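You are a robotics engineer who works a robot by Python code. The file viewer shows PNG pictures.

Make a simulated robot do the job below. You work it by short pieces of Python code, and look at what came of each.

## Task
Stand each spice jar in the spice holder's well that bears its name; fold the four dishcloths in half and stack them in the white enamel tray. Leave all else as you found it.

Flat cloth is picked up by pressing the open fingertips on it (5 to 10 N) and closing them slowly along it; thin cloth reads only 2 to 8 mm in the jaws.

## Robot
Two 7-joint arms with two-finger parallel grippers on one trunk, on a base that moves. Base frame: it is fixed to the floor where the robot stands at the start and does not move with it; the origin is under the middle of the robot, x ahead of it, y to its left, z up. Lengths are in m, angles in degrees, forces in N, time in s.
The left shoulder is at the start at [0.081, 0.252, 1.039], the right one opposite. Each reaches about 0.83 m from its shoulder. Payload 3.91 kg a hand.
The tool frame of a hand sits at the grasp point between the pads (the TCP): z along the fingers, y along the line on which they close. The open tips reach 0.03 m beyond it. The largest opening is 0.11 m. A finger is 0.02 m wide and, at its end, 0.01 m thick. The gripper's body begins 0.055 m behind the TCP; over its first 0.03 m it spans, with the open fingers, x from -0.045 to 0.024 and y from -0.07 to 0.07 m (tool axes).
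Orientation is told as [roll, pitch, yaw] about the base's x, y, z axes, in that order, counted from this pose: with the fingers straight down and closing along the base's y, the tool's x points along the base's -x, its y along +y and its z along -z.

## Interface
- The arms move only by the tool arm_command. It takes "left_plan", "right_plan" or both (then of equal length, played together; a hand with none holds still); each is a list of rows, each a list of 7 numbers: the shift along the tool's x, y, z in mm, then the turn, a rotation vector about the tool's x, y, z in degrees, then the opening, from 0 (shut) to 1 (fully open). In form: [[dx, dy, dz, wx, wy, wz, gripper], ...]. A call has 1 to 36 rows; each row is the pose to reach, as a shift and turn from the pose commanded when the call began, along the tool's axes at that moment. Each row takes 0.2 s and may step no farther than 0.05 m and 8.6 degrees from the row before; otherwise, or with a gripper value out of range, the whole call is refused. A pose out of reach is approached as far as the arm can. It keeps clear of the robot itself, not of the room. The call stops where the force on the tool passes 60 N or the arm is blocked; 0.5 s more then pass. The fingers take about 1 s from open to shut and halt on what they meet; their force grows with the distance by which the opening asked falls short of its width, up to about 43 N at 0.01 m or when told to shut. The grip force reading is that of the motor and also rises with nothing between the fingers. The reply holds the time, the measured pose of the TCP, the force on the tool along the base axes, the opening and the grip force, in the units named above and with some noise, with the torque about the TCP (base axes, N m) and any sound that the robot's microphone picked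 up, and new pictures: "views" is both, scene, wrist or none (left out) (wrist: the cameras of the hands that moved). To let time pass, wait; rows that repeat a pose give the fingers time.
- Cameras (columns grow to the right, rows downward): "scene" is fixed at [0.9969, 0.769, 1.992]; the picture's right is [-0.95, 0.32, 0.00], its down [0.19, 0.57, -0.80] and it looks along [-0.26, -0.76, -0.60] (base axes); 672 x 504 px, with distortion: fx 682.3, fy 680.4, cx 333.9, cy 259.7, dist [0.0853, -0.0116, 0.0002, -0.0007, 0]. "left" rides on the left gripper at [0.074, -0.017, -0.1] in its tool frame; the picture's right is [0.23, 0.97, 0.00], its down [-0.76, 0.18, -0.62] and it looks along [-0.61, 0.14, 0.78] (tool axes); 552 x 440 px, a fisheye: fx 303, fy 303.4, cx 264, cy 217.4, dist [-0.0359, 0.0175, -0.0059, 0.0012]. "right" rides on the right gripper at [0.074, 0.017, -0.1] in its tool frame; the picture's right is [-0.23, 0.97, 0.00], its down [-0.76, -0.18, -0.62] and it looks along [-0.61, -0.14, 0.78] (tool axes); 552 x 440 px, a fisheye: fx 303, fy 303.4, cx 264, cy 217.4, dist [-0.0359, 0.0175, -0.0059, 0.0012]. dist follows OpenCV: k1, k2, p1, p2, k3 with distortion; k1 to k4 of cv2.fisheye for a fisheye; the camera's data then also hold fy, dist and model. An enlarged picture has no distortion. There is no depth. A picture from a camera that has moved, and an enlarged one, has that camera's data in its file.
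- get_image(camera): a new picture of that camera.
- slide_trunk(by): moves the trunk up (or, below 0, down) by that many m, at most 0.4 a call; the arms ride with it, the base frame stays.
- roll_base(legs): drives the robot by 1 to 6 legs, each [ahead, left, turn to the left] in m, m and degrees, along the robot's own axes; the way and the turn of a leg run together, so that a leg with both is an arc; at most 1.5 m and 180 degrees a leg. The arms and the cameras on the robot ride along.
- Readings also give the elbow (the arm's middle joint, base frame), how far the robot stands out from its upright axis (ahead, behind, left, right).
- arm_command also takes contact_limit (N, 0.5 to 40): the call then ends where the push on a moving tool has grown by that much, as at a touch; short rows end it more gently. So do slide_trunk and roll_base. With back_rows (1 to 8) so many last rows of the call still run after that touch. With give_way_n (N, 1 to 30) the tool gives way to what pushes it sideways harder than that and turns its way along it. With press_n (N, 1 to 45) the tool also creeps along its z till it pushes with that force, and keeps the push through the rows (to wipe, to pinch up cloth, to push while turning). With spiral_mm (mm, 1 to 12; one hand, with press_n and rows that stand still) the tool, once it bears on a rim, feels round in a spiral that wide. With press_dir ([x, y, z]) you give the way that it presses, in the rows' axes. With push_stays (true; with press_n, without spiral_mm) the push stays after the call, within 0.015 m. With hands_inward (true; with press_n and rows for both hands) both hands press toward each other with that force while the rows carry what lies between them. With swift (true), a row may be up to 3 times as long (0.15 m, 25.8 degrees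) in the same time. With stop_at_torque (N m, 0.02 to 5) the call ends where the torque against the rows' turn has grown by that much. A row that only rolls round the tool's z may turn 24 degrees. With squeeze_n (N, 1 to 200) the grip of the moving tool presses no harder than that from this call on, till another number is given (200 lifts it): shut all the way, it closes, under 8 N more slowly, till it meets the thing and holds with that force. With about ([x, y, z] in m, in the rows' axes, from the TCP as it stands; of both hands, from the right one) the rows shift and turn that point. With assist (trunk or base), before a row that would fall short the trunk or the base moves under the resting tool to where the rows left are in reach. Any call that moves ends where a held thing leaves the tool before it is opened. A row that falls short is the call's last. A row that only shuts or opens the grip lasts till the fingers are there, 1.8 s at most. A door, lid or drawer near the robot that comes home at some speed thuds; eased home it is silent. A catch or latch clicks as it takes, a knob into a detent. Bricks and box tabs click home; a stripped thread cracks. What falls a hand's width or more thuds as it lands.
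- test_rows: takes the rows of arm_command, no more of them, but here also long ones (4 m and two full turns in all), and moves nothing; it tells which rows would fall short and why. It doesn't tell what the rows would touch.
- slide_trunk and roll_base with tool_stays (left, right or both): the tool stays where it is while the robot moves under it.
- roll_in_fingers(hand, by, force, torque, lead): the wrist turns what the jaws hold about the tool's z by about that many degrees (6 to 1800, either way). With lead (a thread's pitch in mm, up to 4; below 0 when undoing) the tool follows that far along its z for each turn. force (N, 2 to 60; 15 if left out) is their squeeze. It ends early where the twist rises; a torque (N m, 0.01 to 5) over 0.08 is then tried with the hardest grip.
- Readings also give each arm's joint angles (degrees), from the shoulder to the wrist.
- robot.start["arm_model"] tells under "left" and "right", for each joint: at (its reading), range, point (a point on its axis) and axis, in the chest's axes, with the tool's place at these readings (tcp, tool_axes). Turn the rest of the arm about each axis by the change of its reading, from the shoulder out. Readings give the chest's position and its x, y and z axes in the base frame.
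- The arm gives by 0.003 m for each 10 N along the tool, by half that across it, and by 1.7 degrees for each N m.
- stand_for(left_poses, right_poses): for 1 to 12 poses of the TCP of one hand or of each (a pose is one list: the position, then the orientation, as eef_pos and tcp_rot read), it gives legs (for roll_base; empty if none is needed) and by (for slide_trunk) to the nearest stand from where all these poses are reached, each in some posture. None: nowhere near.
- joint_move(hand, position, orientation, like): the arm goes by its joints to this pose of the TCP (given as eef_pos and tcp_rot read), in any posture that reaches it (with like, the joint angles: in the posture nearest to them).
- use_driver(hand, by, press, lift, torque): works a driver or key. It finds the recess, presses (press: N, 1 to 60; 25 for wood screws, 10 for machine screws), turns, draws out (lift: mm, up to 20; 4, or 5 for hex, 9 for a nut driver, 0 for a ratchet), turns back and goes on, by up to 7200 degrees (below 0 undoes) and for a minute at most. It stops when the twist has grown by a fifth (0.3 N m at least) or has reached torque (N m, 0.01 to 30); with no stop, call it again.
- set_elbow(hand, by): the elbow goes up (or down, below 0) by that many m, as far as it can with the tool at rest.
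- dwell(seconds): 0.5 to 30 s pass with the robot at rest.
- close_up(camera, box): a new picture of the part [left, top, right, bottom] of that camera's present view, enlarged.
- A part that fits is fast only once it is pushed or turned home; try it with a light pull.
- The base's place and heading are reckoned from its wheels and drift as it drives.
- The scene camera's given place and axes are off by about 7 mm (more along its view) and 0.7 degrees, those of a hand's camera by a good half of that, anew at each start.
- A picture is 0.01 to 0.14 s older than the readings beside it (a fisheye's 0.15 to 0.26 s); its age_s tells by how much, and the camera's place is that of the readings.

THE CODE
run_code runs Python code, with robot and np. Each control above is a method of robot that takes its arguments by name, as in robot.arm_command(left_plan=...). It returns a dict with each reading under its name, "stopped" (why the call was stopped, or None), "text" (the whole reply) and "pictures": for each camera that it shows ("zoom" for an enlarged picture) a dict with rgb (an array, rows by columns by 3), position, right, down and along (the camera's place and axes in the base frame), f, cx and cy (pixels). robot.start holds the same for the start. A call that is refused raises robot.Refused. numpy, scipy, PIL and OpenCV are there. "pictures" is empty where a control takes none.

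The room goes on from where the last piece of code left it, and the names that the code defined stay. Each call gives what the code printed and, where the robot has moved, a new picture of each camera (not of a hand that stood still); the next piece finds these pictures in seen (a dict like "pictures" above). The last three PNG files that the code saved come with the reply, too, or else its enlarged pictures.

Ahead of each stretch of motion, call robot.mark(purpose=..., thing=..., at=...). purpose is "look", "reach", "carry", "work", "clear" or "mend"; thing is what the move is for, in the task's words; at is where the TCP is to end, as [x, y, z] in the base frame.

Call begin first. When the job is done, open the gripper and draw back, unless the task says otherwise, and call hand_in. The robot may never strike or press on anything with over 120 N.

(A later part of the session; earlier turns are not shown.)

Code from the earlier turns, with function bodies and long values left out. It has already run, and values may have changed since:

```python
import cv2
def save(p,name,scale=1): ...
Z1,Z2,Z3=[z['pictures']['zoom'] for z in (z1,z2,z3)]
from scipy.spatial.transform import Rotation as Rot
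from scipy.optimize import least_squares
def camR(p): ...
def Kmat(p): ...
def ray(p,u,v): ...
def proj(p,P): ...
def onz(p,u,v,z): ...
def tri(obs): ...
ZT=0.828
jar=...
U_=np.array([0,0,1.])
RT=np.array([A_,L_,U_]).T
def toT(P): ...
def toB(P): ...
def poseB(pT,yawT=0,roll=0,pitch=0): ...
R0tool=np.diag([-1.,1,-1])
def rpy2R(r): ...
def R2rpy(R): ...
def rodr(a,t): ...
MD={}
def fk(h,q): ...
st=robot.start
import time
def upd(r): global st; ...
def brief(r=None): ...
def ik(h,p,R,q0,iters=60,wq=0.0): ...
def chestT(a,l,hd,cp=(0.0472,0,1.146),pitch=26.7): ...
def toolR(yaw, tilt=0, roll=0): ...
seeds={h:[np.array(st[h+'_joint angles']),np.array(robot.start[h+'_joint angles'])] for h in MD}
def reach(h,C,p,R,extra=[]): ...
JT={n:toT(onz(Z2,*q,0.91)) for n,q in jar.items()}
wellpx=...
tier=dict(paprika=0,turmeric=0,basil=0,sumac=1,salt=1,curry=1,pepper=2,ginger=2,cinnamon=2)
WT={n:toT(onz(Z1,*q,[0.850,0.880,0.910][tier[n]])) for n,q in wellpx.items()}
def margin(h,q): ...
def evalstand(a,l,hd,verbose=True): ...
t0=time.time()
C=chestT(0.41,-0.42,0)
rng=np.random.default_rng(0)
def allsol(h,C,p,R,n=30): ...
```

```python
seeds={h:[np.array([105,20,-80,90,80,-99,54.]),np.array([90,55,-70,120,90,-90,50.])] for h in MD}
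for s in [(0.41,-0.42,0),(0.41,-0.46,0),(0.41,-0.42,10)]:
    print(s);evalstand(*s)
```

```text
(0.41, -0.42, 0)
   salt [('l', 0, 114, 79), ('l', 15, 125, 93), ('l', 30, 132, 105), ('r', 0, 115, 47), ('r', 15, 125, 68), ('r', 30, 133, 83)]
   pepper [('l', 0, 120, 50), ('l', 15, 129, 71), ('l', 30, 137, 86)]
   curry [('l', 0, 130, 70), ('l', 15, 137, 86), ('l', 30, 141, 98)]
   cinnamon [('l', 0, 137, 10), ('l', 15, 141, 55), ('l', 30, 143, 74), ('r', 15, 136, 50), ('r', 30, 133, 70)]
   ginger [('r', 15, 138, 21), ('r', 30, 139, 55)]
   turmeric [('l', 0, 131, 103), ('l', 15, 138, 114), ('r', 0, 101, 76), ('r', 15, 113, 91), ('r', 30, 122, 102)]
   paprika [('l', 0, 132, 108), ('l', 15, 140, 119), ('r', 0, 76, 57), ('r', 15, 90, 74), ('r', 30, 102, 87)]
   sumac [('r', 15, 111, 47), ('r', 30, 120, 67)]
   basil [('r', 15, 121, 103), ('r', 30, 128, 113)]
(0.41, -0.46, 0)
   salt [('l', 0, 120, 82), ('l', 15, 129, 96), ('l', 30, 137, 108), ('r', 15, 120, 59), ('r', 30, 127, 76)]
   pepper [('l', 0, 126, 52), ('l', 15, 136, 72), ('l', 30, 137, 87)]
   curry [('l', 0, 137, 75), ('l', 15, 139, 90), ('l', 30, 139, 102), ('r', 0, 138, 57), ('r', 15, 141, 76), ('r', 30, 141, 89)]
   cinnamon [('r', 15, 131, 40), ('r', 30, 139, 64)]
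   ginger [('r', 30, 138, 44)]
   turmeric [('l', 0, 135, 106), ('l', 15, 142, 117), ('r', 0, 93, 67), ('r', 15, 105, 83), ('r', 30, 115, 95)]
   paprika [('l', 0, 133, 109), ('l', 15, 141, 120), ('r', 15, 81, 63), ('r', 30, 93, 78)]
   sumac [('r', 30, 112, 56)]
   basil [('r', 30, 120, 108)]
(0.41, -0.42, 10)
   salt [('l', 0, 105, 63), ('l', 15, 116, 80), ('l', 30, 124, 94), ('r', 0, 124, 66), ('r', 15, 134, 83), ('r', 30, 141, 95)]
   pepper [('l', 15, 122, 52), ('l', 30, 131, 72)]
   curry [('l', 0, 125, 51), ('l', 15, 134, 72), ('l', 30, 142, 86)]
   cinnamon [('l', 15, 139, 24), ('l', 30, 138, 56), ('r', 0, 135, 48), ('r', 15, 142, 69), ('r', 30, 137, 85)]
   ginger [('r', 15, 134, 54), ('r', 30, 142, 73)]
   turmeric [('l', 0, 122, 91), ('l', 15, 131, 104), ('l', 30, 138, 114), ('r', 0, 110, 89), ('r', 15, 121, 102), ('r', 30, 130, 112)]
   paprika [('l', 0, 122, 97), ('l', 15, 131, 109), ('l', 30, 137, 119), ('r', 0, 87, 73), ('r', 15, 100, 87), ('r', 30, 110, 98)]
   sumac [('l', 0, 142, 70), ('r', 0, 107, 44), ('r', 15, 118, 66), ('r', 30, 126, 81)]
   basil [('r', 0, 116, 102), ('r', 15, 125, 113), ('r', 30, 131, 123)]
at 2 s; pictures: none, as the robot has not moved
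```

```python
for s in [(0.38,-0.50,25),(0.37,-0.53,30),(0.39,-0.48,20)]:
    print(s);evalstand(*s)
# oracle: which stand does the robot offer for the right hand alone
def poseR(pT,R): return list(toB(pT))+list(R2rpy(RT@R))
for tilt in (0,15,25):
    ps=[poseR(WT['pepper']+[0,0,0.09],toolR(30,tilt)),poseR(WT['cinnamon']+[0,0,0.09],toolR(30,tilt)),poseR(JT['curry'],toolR(30,tilt)),poseR(JT['basil'],toolR(50,tilt))]
    r=robot.stand_for(right_poses=ps);lg=r.get('legs');print(tilt,lg,r.get('by'), None if not lg else toT([lg[0][0],lg[0][1],0]))
```

```text
(0.38, -0.5, 25)
   salt [('l', 15, 106, 50), ('l', 30, 115, 70), ('r', 0, 121, 64), ('r', 15, 130, 81), ('r', 30, 137, 93)]
   pepper [('r', 30, 142, 52)]
   curry [('l', 15, 134, 42), ('l', 30, 140, 64)]
   cinnamon [('r', 0, 129, 51), ('r', 15, 138, 71), ('r', 30, 139, 86)]
   ginger [('r', 15, 134, 54), ('r', 30, 141, 72)]
   turmeric [('l', 0, 107, 68), ('l', 15, 116, 84), ('l', 30, 124, 96), ('r', 0, 105, 86), ('r', 15, 116, 98), ('r', 30, 125, 108)]
   paprika [('l', 0, 101, 70), ('l', 15, 111, 86), ('l', 30, 118, 98), ('r', 0, 79, 67), ('r', 15, 93, 81), ('r', 30, 104, 92)]
   sumac [('l', 15, 134, 53), ('l', 30, 140, 71), ('r', 0, 99, 37), ('r', 15, 110, 62), ('r', 30, 119, 77)]
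   basil [('r', 0, 106, 101), ('r', 15, 115, 112), ('r', 30, 122, 121)]
(0.37, -0.53, 30)
   salt [('l', 15, 101, 30), ('l', 30, 111, 58), ('r', 0, 120, 63), ('r', 15, 129, 79), ('r', 30, 135, 92)]
   pepper [('r', 30, 140, 49)]
   curry [('l', 30, 140, 54), ('r', 0, 142, 80), ('r', 15, 142, 94)]
   cinnamon [('r', 0, 126, 50), ('r', 15, 135, 71), ('r', 30, 136, 86)]
   ginger [('r', 15, 131, 52), ('r', 30, 138, 71)]
   turmeric [('l', 0, 100, 56), ('l', 15, 110, 75), ('l', 30, 118, 89), ('r', 0, 103, 84), ('r', 15, 114, 96), ('r', 30, 123, 106)]
   paprika [('l', 0, 92, 57), ('l', 15, 103, 75), ('l', 30, 110, 89), ('r', 0, 76, 64), ('r', 15, 90, 79), ('r', 30, 101, 90)]
   sumac [('l', 15, 128, 32), ('l', 30, 134, 59), ('r', 0, 96, 32), ('r', 15, 107, 59), ('r', 30, 116, 75)]
   basil [('l', 0, 142, 52), ('r', 0, 102, 99), ('r', 15, 112, 111), ('r', 30, 119, 120)]
(0.39, -0.48, 20)
   salt [('l', 0, 99, 37), ('l', 15, 111, 63), ('l', 30, 120, 79), ('r', 0, 121, 64), ('r', 15, 130, 80), ('r', 30, 138, 93)]
   pepper [('l', 30, 130, 46)]
   curry [('l', 15, 135, 56), ('l', 30, 141, 74)]
   cinnamon [('l', 30, 138, 28), ('r', 0, 129, 48), ('r', 15, 136, 70), ('r', 30, 140, 85)]
   ginger [('r', 15, 136, 52), ('r', 30, 134, 71)]
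   turmeric [('l', 0, 113, 77), ('l', 15, 122, 92), ('l', 30, 130, 103), ('r', 0, 105, 86), ('r', 15, 116, 98), ('r', 30, 125, 108)]
   paprika [('l', 0, 109, 80), ('l', 15, 118, 94), ('l', 30, 125, 106), ('r', 0, 80, 67), ('r', 15, 94, 81), ('r', 30, 104, 93)]
   sumac [('l', 0, 132, 43), ('l', 15, 140, 66), ('r', 0, 100, 36), ('r', 15, 111, 61), ('r', 30, 120, 77)]
   basil [('r', 0, 107, 100), ('r', 15, 116, 111), ('r', 30, 123, 121)]
0 None None None
15 None None None
25 None None None
at 2 s; pictures: scene
```

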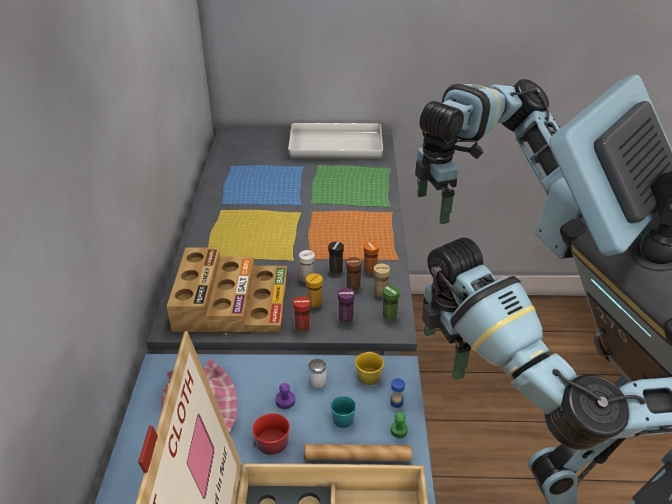

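```python
def legs_to(targets):
    x,y,hd=st['robot x, y, heading'];out=[]
    for (a,l,hT) in targets:
        P=toB([a,l,0]);h2=hT-19.0;th=np.radians(h2-hd);c,s=np.cos(np.radians(hd)),np.sin(np.radians(hd))
        d=np.array([c*(P[0]-x)+s*(P[1]-y),-s*(P[0]-x)+c*(P[1]-y)])
        if abs(th)>1e-4:
            V=np.array([[np.sin(th),-(1-np.cos(th))],[1-np.cos(th),np.sin(th)]])/th;d=np.linalg.solve(V,d)
        out.append([round(float(d[0]),4),round(float(d[1]),4),round(float(h2-hd),2)]);x,y,hd=P[0],P[1],h2
    return out
lg=legs_to([(0.25,-0.41,10),(0.41,-0.44,10)]);print(lg)
robot.mark(purpose='reach',thing='spice jars',at=list(toB([0.908,-0.40,1.094])))
r=upd(robot.roll_base(legs=lg));print(r['text']);brief()
```

```text
[[0.1424, -0.4588, -8.7], [0.1524, -0.0573, 0.0]]
time: 10.3
left_eef_pos: [0.6559, -0.6215, 1.0951]
left_tcp_rot: [0.1, 0.0, -8.3]
left_ft_force: [-0.1, -0.1, -0.3]
left_wrist_torque: [0.02, 0.02, -0.02]
left_gripper_width: 0.1099
left_gripper_force: 0.1
left_joint angles: [118.0, -1.7, -64.3, 74.2, 83.9, -115.1, 75.0]
left_elbow: [0.5932, -0.3503, 1.1575]
right_eef_pos: [0.4532, -0.9757, 1.1597]
right_tcp_rot: [0.0, -0.1, -8.5]
right_ft_force: [-0.1, -0.4, 0.3]
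right_wrist_torque: [0.0, -0.03, -0.01]
right_gripper_width: 0.1097
right_gripper_force: 0.0
right_joint angles: [34.8, 114.7, 14.7, 115.1, 122.5, -98.9, 29.3]
right_elbow: [0.1593, -1.0612, 1.2861]
trunk travel left (down, up): [-0.401, 0.113]
robot x, y, heading: [0.1686, -0.5037, -8.3]
stands out: [0.542, 0.291, 0.315, 0.63]
chest position: [0.2163, -0.5114, 1.1462]
chest axes: [[0.8837, -0.1301, -0.4495], [0.1457, 0.9893, 0.0], [0.4447, -0.0655, 0.8933]]
stops so far: 1
stopped in leg 2: the robot was blocked (the scanner: something stands in the base's way); the commanded pose is now the measured one
t 10.3 stopped stopped in leg 2: the robot was blocked (the scanner: something stands in the base's way); the commanded pose is now the measured one
left T [ 0.8225 -0.3741  1.0951] rot [0.1, 0.0, -8.3] F [-0.1, -0.1, -0.3] w 0.1099 gf 0.1 q [118.0, -1.7, -64.3, 74.2, 83.9, -115.1, 75.0]
right T [ 0.7462 -0.775   1.1597] rot [0.0, -0.1, -8.5] F [-0.1, -0.4, 0.3] w 0.1097 gf 0.0 q [34.8, 114.7, 14.7, 115.1, 122.5, -98.9, 29.3]
base [0.1686, -0.5037, -8.3] [ 0.3234 -0.4214] chest [0.2163, -0.5114, 1.1462] [0.8837, -0.1301, -0.4495]
at 10 s; pictures: scene, right, left
```

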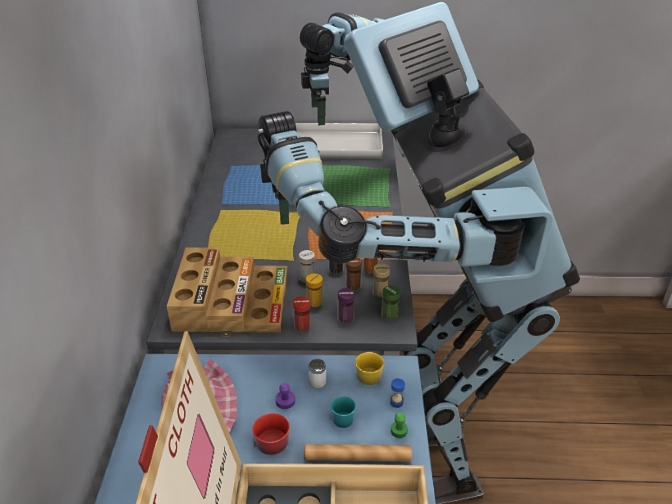

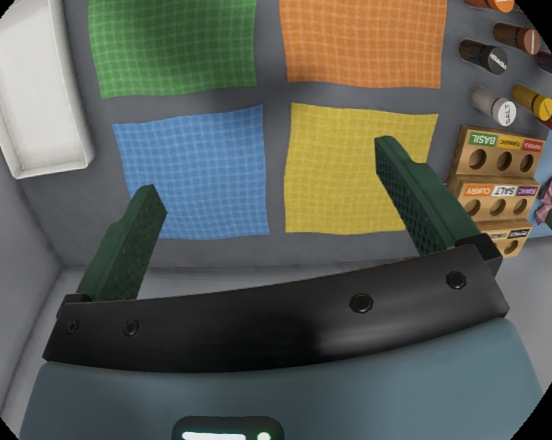

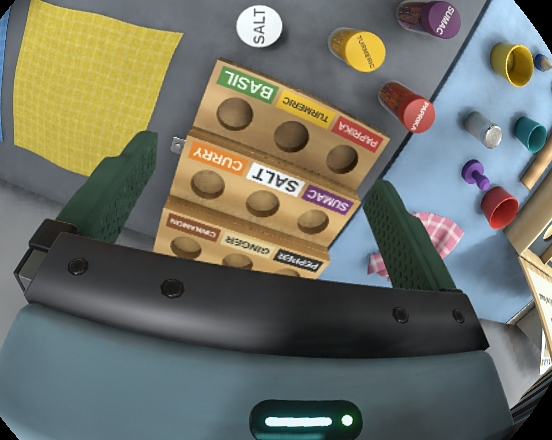

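```python
def zoom(cam,box):
    return robot.close_up(camera=cam,box=[int(b) for b in box])['pictures']['zoom']
L1=seen['left'];R1=seen['right'];S1=seen['scene']
ZL1=zoom('left',[160,50,400,290]);ZL2=zoom('left',[220,0,470,150]);ZR1=zoom('right',[420,0,552,260])
for z in (ZL1,ZL2,ZR1): print({a:(b if a!='rgb' else b.shape) for a,b in z.items()})
```

```text
{'position': array([ 0.5805, -0.629 ,  1.1942]), 'right': array([-0.0842,  0.9965,  0.0027]), 'down': array([0.7785, 0.0641, 0.6244]), 'along': array([ 0.6221,  0.0547, -0.781 ]), 'f': 572.8, 'cx': 233.7, 'cy': 395.4, 'age_s': 0.228, 'rgb': (552, 552, 3)}
{'position': array([ 0.5805, -0.629 ,  1.1942]), 'right': array([-0.0842,  0.9965,  0.0027]), 'down': array([0.7785, 0.0641, 0.6244]), 'along': array([ 0.6221,  0.0547, -0.781 ]), 'f': 430.8, 'cx': 78.3, 'cy': 574.4, 'age_s': 0.228, 'rgb': (552, 552, 3)}
{'position': array([ 0.3827, -0.9481,  1.2602]), 'right': array([ 0.369 ,  0.9294, -0.0001]), 'down': array([ 0.7273, -0.2887,  0.6227]), 'along': array([ 0.5787, -0.2297, -0.7824]), 'f': 233.5, 'cx': 51.0, 'cy': 500.6, 'age_s': 0.216, 'rgb': (552, 552, 3)}
at 10 s; pictures: 037_zoom.png, 038_zoom.png, 039_zoom.png
```

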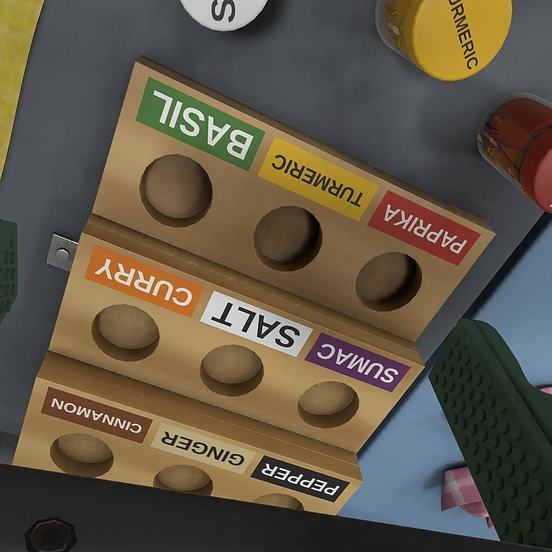

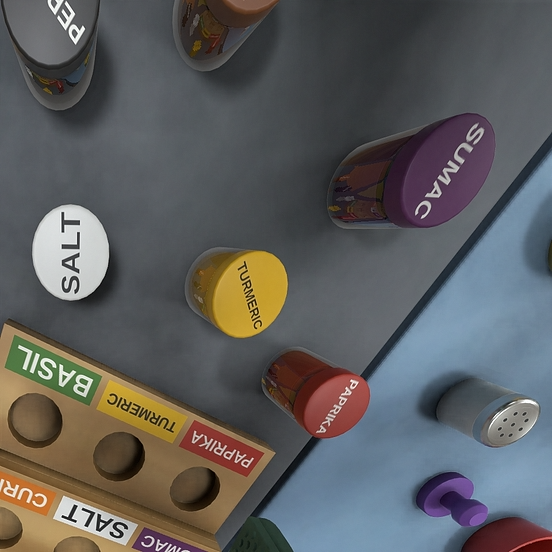

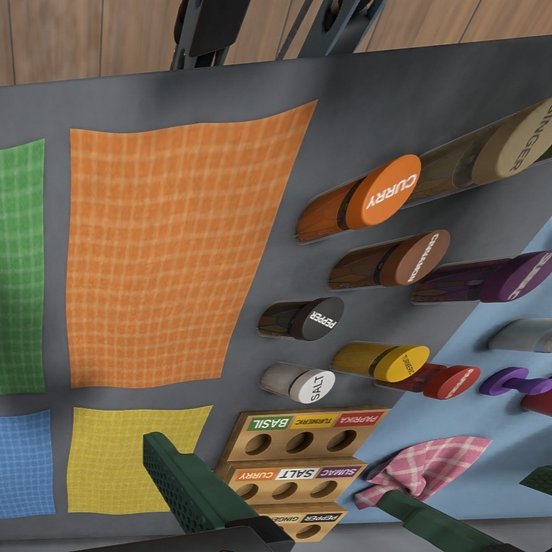

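```python
from scipy.ndimage import map_coordinates,gaussian_filter,gaussian_filter1d
def cur(cam): return robot.get_image(camera=cam)['pictures'][cam]
def zoomat(cam,P,rad,pic=None,minbox=92):
    # close-up round the T-frame points P
    pic=pic or CUR[cam];P=np.atleast_2d(P)
    offs=np.array([[i,j,k] for i in(-1,1) for j in(-1,1) for k in(-.3,.3)])*rad
    uv=proj(pic,toB((P[:,None,:]+offs[None]).reshape(-1,3)));H,W=pic['rgb'].shape[:2]
    lo=uv.min(0);hi=uv.max(0);c=(lo+hi)/2;s=max((hi-lo).max(),minbox)/2
    b=[max(0,c[0]-s),max(0,c[1]-s),min(W,c[0]+s),min(H,c[1]+s)]
    return zoom(cam,b)
def ortho(p,c,half,z,res=0.00025):
    hx,hy=(half,half) if np.isscalar(half) else half
    aa=c[0]+hx-np.arange(int(2*hx/res))*res;ll=c[1]+hy-np.arange(int(2*hy/res))*res
    Ag,Lg=np.meshgrid(aa,ll,indexing='ij');uv=proj(p,toB(np.c_[Ag.ravel(),Lg.ravel(),np.full(Ag.size,z)]))
    return cv2.remap(p['rgb'],uv[:,0].reshape(Ag.shape).astype(np.float32),uv[:,1].reshape(Ag.shape).astype(np.float32),cv2.INTER_CUBIC)
def sample(p,uv,sig=0.8):
    im=p['rgb'].astype(float)
    if sig: im=gaussian_filter(im,(sig,sig,0))
    return np.stack([map_coordinates(im[...,k],[uv[:,1],uv[:,0]],order=1,cval=np.nan) for k in range(3)],-1)
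def rimedges(p,c,r,win=0.005,n=72,sign=1,angs=None):
    th=np.linspace(0,2*np.pi,n,endpoint=False) if angs is None else np.array(angs);n=len(th)
    rr=r+np.arange(-win,win+1e-9,0.0001)
    P=np.array(c)[None,None]+rr[None,:,None]*np.c_[np.cos(th),np.sin(th),0*th][:,None,:]
    uv=proj(p,toB(P.reshape(-1,3)));I=sample(p,uv).reshape(n,len(rr),3)
    G=np.gradient(gaussian_filter1d(I,1.5,axis=1),axis=1)
    g=G.sum(2)*sign if sign else np.linalg.norm(G,axis=2)
    ok=~np.isnan(g).any(1);g=np.nan_to_num(g);k=g[:,2:-2].argmax(1)+2
    idx=np.arange(n);return P[idx,k][ok],uv.reshape(n,len(rr),2)[idx,k][ok],g[idx,k][ok]
def circfit(P,c,r,fixr=False):
    best=None;rs=np.random.default_rng(0)
    for i in range(200):
        s=P[rs.choice(len(P),3,replace=False),:2]
        try: x=np.linalg.solve(np.c_[2*s,np.ones(3)],(s**2).sum(1))
        except: continue
        rr=np.sqrt(max(x[2]+x[0]**2+x[1]**2,0))
        if abs(rr-r)>0.003: continue
        k=(np.abs(np.linalg.norm(P[:,:2]-x[:2],axis=1)-rr)<0.0004).sum()
        if best is None or k>best[0]: best=(k,x[0],x[1],rr)
    x0=np.array(best[1:]) if best else np.r_[c[:2],r]
    f=lambda x:np.linalg.norm(P[:,:2]-x[:2],axis=1)-(r if fixr else x[2])
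    s=least_squares(f,x0,loss='cauchy',f_scale=0.0003);return s.x,np.abs(f(s.x))<0.0005
def fitrim(p,c,r=0.0225,win=0.006,sign=1):
    c=np.array(c,float)
    for w in (win,0.002):
        P,uv,g=rimedges(p,c,r,w,sign=sign);x,inl=circfit(P,c,r);c[:2]=x[:2];r=x[2]
    return c,r,uv[inl],inl.mean()
CUR={c:cur(c) for c in ('left','right','scene')}
w1=dict(basil=(176,191),turmeric=(288,238),paprika=(389,283),curry=(125,333),salt=(232,370),sumac=(328,404),cinnamon=(81,455))
TZ=[0.850,0.880,0.910];ims=[];OBS=[]
for n,q in w1.items():
    c0=toT(onz(ZL1,*q,TZ[tier[n]]));p=zoomat('left',c0,0.032);c,r_,uv,fr=fitrim(p,c0)
    print(n,c,round(r_,4),round(fr,2));OBS.append(dict(cam='left',p=p,kind='well',name=n,uv=uv,stand=1))
    im=p['rgb'].copy()
    for u in uv: cv2.circle(im,(int(round(u[0])),int(round(u[1]))),2,(0,255,0),-1)
    ims.append(cv2.resize(im,(400,400)))
ims.append(ims[0]*0)
save(np.vstack([np.hstack(ims[:4]),np.hstack(ims[4:])]),'a.png')
```

```text
basil [ 0.8762 -0.3883  0.85  ] 0.0219 1.0
turmeric [ 0.876  -0.3135  0.85  ] 0.0219 1.0
paprika [ 0.8758 -0.2384  0.85  ] 0.0219 1.0
curry [ 0.9645 -0.3882  0.88  ] 0.0218 1.0
salt [ 0.9644 -0.3134  0.88  ] 0.0218 1.0
sumac [ 0.9643 -0.2383  0.88  ] 0.0219 1.0
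cinnamon [ 1.0525 -0.388   0.91  ] 0.0218 0.88
at 10 s; pictures: a.png
```

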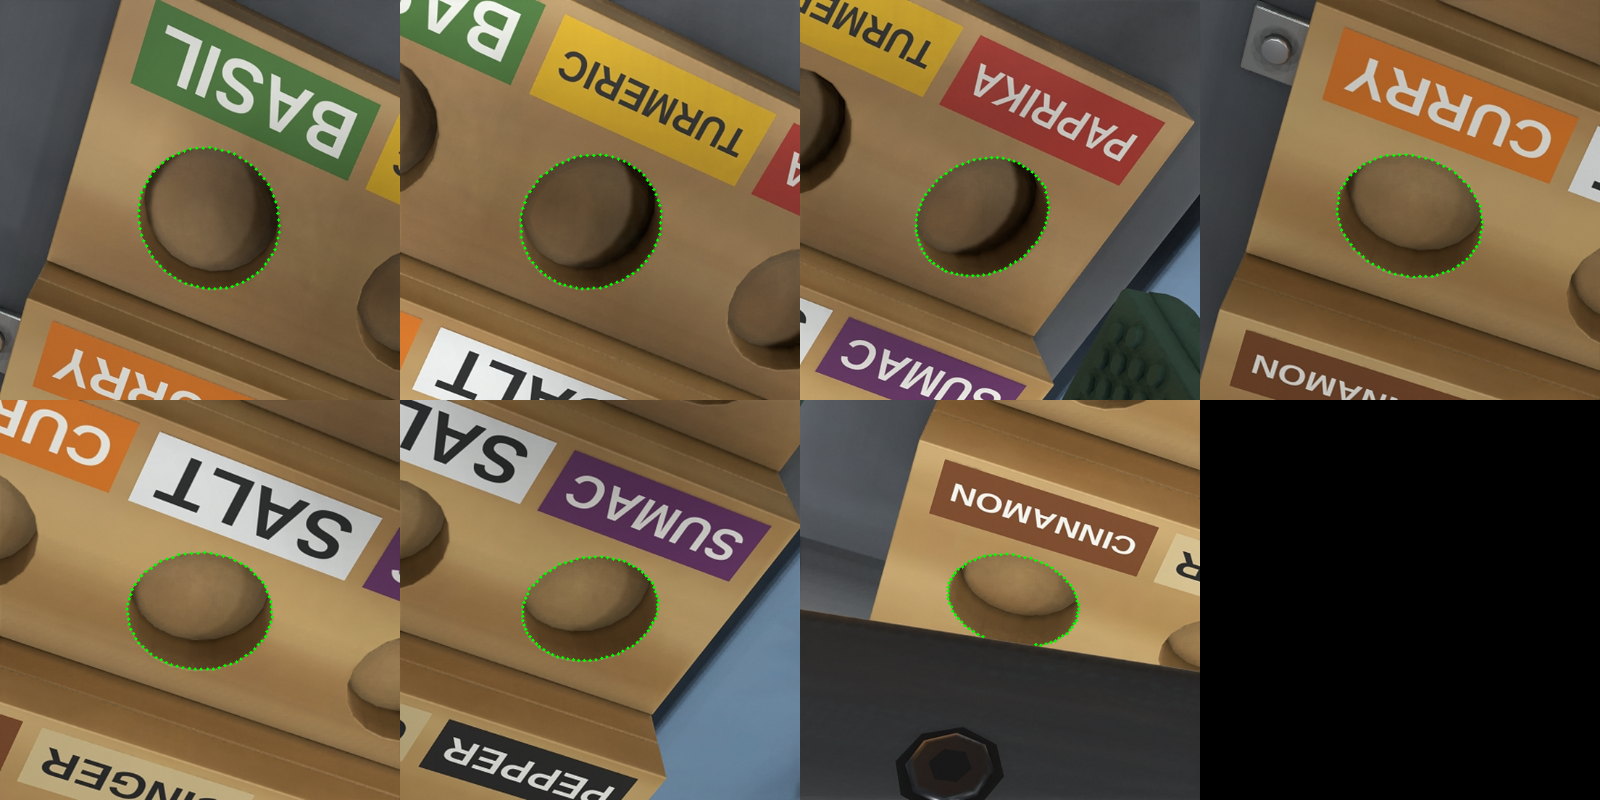

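```python
col=dict(paprika=0,turmeric=1,basil=2,sumac=0,salt=1,curry=2,pepper=0,ginger=1,cinnamon=2)
def wellT(n,H): # H: a0,l0,z0,yaw(deg),pa,pl,dz
    c,s=np.cos(np.radians(H[3])),np.sin(np.radians(H[3]));da=tier[n]*H[4];dl=-col[n]*H[5]
    return np.array([H[0]+c*da-s*dl,H[1]+s*da+c*dl,H[2]+tier[n]*H[6]])
H=np.array([0.8758,-0.2384,0.85,0.07,0.0884,0.075,0.03])
def overlay(p,uv,sz=400):
    im=p['rgb'].copy()
    for u in uv: cv2.circle(im,(int(round(u[0])),int(round(u[1]))),2,(0,255,0),-1)
    return cv2.resize(im,(sz,sz))
def grid(ims,name='a.png',nc=4):
    ims=list(ims)
    while len(ims)%nc: ims.append(ims[0]*0)
    save(np.vstack([np.hstack(ims[i:i+nc]) for i in range(0,len(ims),nc)]),name)
ims=[]
w2=dict(basil=(258,443),turmeric=(299,441),paprika=(342,439),curry=(247,490),salt=(285,490),sumac=(324,489))
for n,q in w2.items():
    c0=toT(onz(ZR1,*q,TZ[tier[n]]));p=zoomat('right',c0,0.032);c,r_,uv,fr=fitrim(p,c0)
    print('R',n,c,round(r_,4),round(fr,2),(c-wellT(n,H))*1000);OBS.append(dict(cam='right',p=p,kind='well',name=n,uv=uv,stand=1));ims.append(overlay(p,uv,300))
for n,q in wellpx.items():
    c0=toT(onz(Z1,*q,TZ[tier[n]]));p=zoomat('scene',c0,0.032,minbox=100);c,r_,uv,fr=fitrim(p,c0)
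    print('S',n,c,round(r_,4),round(fr,2),(c-wellT(n,H))*1000);OBS.append(dict(cam='scene',p=p,kind='well',name=n,uv=uv,stand=1));ims.append(overlay(p,uv,300))
grid(ims,nc=5)
```

```text
R basil [ 0.8798 -0.3917  0.85  ] 0.0221 1.0 [ 3.8585 -3.2982  0.    ]
R turmeric [ 0.8797 -0.3158  0.85  ] 0.0221 1.0 [ 3.8437 -2.3671  0.    ]
R paprika [ 0.8796 -0.2398  0.85  ] 0.0221 1.0 [ 3.7958 -1.4468  0.    ]
R curry [ 0.9697 -0.3913  0.88  ] 0.0221 0.79 [ 5.2741 -3.0568  0.    ]
R salt [ 0.9695 -0.3153  0.88  ] 0.0221 1.0 [ 5.255  -2.0235  0.    ]
R sumac [ 0.9694 -0.2394  0.88  ] 0.0221 0.99 [ 5.179 -1.09   0.   ]
S paprika [ 0.8898 -0.2509  0.85  ] 0.0223 1.0 [ 13.9953 -12.5107   0.    ]
S turmeric [ 0.8893 -0.3281  0.85  ] 0.0223 1.0 [ 13.4561 -14.7353   0.    ]
S basil [ 0.8889 -0.4054  0.85  ] 0.0224 0.94 [ 12.9197 -17.006    0.    ]
S sumac [ 0.9806 -0.2517  0.88  ] 0.0224 0.96 [ 16.3635 -13.3689  -0.    ]
S salt [ 0.9801 -0.3289  0.88  ] 0.0224 1.0 [ 15.8313 -15.6169  -0.    ]
S curry [ 0.9798 -0.4061  0.88  ] 0.0224 0.99 [ 15.398  -17.8427  -0.    ]
S pepper [ 1.0714 -0.2525  0.91  ] 0.0224 1.0 [ 18.7576 -14.293    0.    ]
S ginger [ 1.071  -0.3296  0.91  ] 0.0224 1.0 [ 18.2844 -16.4549   0.    ]
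S cinnamon [ 1.0706 -0.4069  0.91  ] 0.0224 0.99 [ 17.7821 -18.7551   0.    ]
at 10 s; pictures: a.png
```

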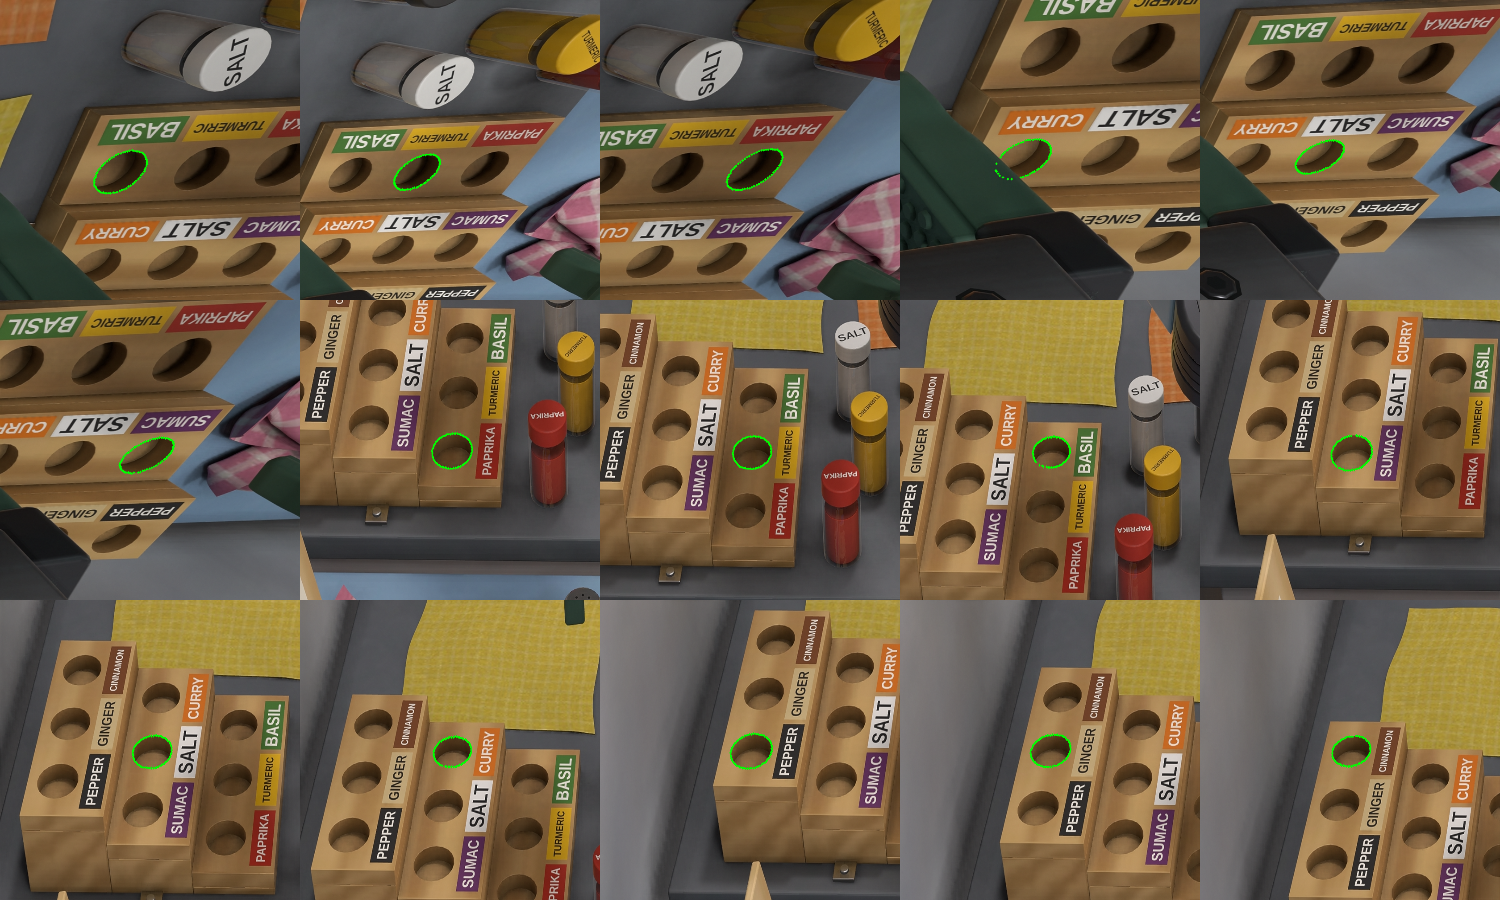

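```python
JT0={n:toT(onz(Z2,*q,0.91))-np.array([0.008,-0.016,0]) for n,q in jar.items()}
ims=[]
for cam,n in [('left','salt'),('left','turmeric'),('left','paprika'),('right','salt'),('right','pepper'),('right','curry')]:
    p=zoomat(cam,JT0[n]-[0,0,0.03],0.04);ims.append(cv2.resize(p['rgb'],(552,552)))
grid(ims,nc=3)
p=zoomat('scene',JT0['paprika']-[0,0,0.04],0.05,minbox=84);save(p,'b.png',1.5);ZP=p
```

```text
at 10 s; pictures: a.png, b.png
```

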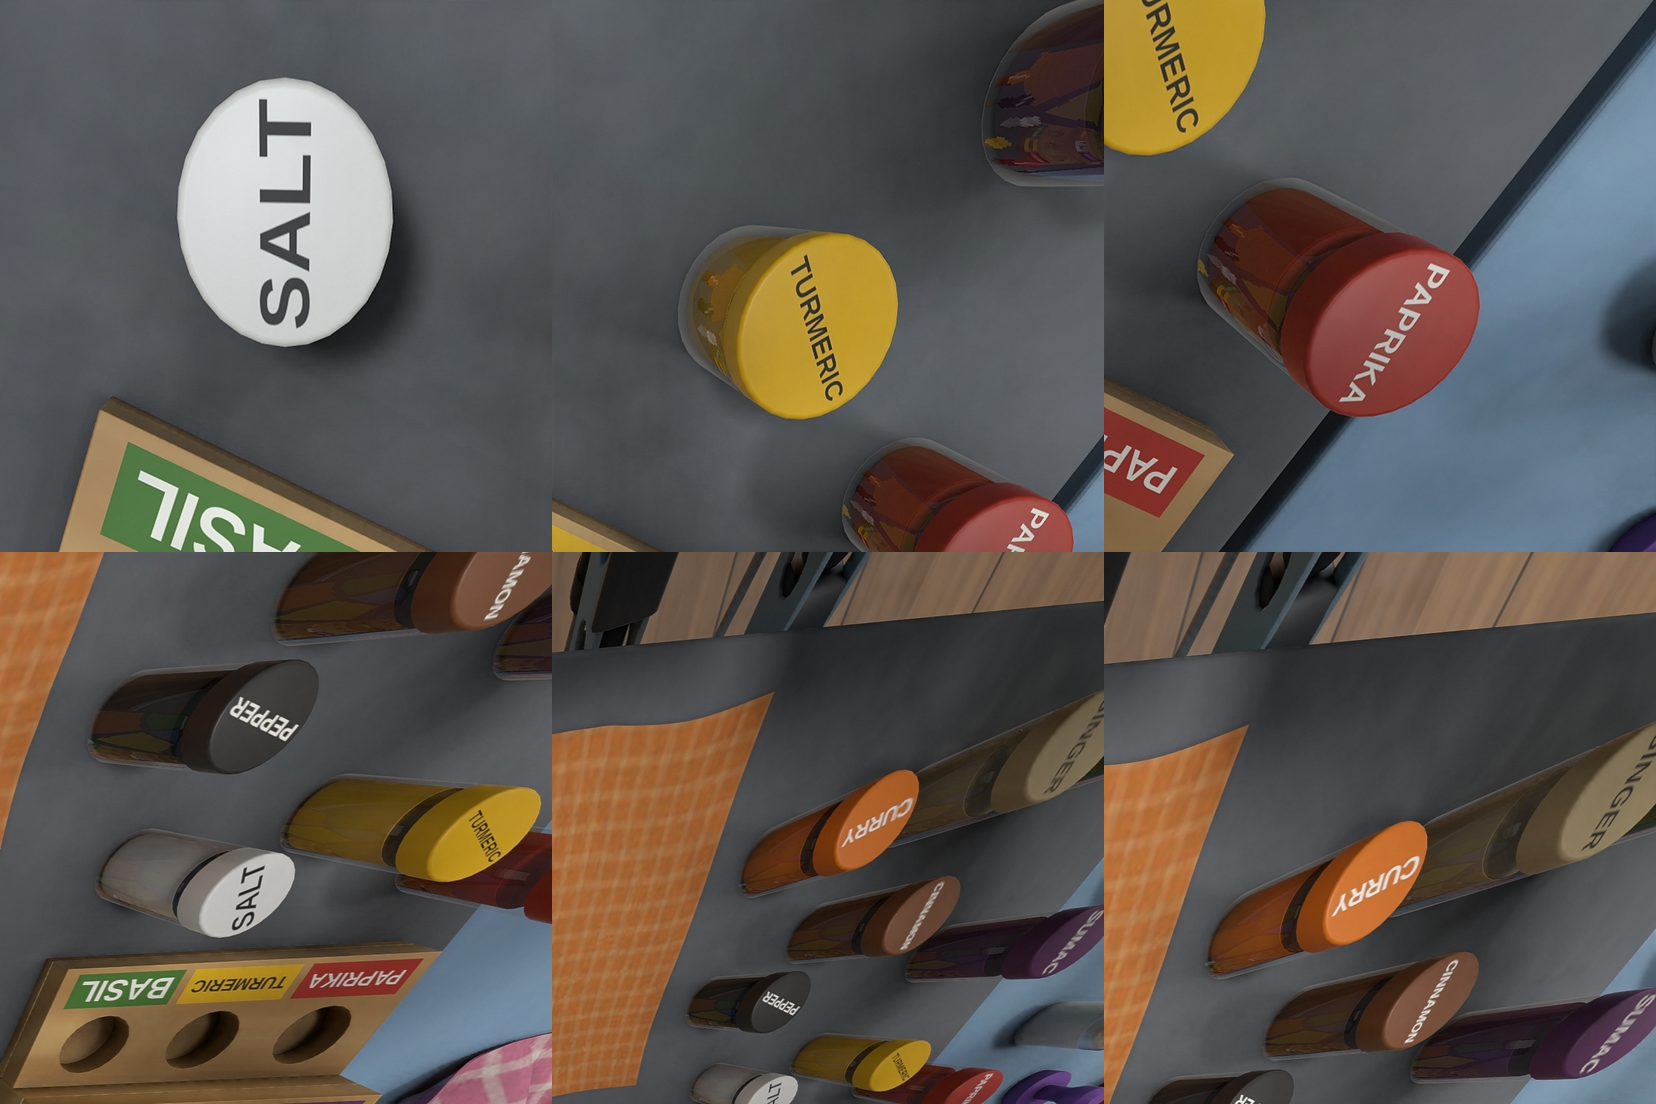

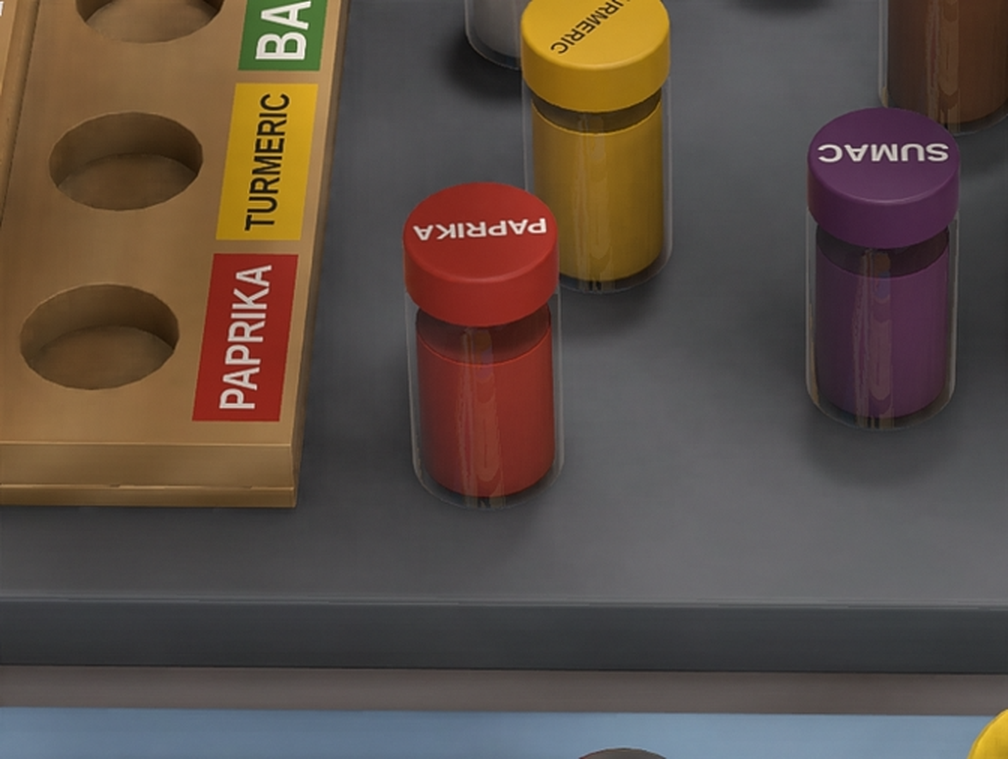

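```python
CAPH=0.0155
def cappts(p,c,r,win,n=72,axis=None):
    # silhouette of a lid: top circle on the far side, bottom circle on the near side
    cam=toT(p['position']);th=np.linspace(0,2*np.pi,n,endpoint=False);nr=np.c_[np.cos(th),np.sin(th),0*th]
    near=((cam-(c+r*nr))*nr).sum(1)>0;dz=np.where(near,-CAPH,0.)
    rr=r+np.arange(-win,win+1e-9,0.0001)
    P=np.array(c)[None,None]+rr[None,:,None]*nr[:,None,:]+dz[:,None,None]*U_
    uv=proj(p,toB(P.reshape(-1,3)));I=sample(p,uv).reshape(n,len(rr),3)
    g=np.linalg.norm(np.gradient(gaussian_filter1d(I,1.5,axis=1),axis=1),axis=2)
    ok=~np.isnan(g).any(1);g=np.nan_to_num(g);k=g[:,2:-2].argmax(1)+2;idx=np.arange(n)
    return P[idx,k][ok],uv.reshape(n,len(rr),2)[idx,k][ok],near[ok]
def fitcap(p,c,r=0.0205,win=0.006):
    c=np.array(c,float)
    for w in (win,0.003,0.0015):
        P,uv,near=cappts(p,c,r,w);x,inl=circfit(P,c,r);c[:2]=x[:2];r=x[2] if w<0.004 else 0.0205
    return c,r,uv[inl],near[inl],inl.mean()
ims=[];CAPZ=0.911
guess={'left':(ZL2,dict(salt=(71,252),turmeric=(251,294),paprika=(336,403),sumac=(449,169))),
       'right':(ZR1,dict(salt=(316,386),turmeric=(407,363),paprika=(459,381),pepper=(322,318),curry=(391,189),cinnamon=(428,258)))}
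for cam,(zp,d) in guess.items():
    for n,q in d.items():
        c0=toT(onz(zp,*q,CAPZ));p=zoomat(cam,c0,0.028);c,r_,uv,near,fr=fitcap(p,c0)
        print(cam,n,c,round(r_,4),round(fr,2));OBS.append(dict(cam=cam,p=p,kind='cap',name=n,uv=uv,near=near,stand=1));ims.append(overlay(p,uv,330))
for n,q in jar.items():
    c0=toT(onz(Z2,*q,CAPZ));c,r_,uv,near,fr=fitcap(Z2,c0,win=0.004)
    print('scene',n,c,round(r_,4),round(fr,2));OBS.append(dict(cam='scene',p=Z2,kind='cap',name=n,uv=uv,near=near,stand=1))
grid(ims,nc=5)
save(overlay(Z2,np.vstack([o['uv'] for o in OBS if o['p'] is Z2]),900),'b.png')
```

```text
left salt [ 0.7644 -0.4047  0.911 ] 0.0203 1.0
left turmeric [ 0.7414 -0.3064  0.911 ] 0.0203 0.93
left paprika [ 0.768  -0.2175  0.911 ] 0.0203 0.94
left sumac [ 0.662  -0.2509  0.911 ] 0.0203 0.88
right salt [ 0.7662 -0.41    0.911 ] 0.0206 1.0
right turmeric [ 0.743  -0.3099  0.911 ] 0.0206 0.99
right paprika [ 0.7701 -0.2197  0.911 ] 0.0205 0.95
right pepper [ 0.6899 -0.4523  0.911 ] 0.0205 0.88
right curry [ 0.5955 -0.453   0.911 ] 0.0205 0.97
right cinnamon [ 0.6425 -0.3822  0.911 ] 0.0205 0.92
scene salt [ 0.7744 -0.4193  0.911 ] 0.0211 0.99
scene pepper [ 0.6964 -0.4613  0.911 ] 0.0209 0.81
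scene curry [ 0.6002 -0.461   0.911 ] 0.021 0.86
scene cinnamon [ 0.6489 -0.3891  0.911 ] 0.021 0.9
scene ginger [ 0.5766 -0.3607  0.911 ] 0.021 0.96
scene turmeric [ 0.7517 -0.3166  0.911 ] 0.021 0.96
scene paprika [ 0.78   -0.2247  0.911 ] 0.021 0.96
scene sumac [ 0.6704 -0.2579  0.911 ] 0.021 0.96
scene basil [ 0.5576 -0.2691  0.911 ] 0.0208 0.83
at 10 s; pictures: a.png, b.png
```

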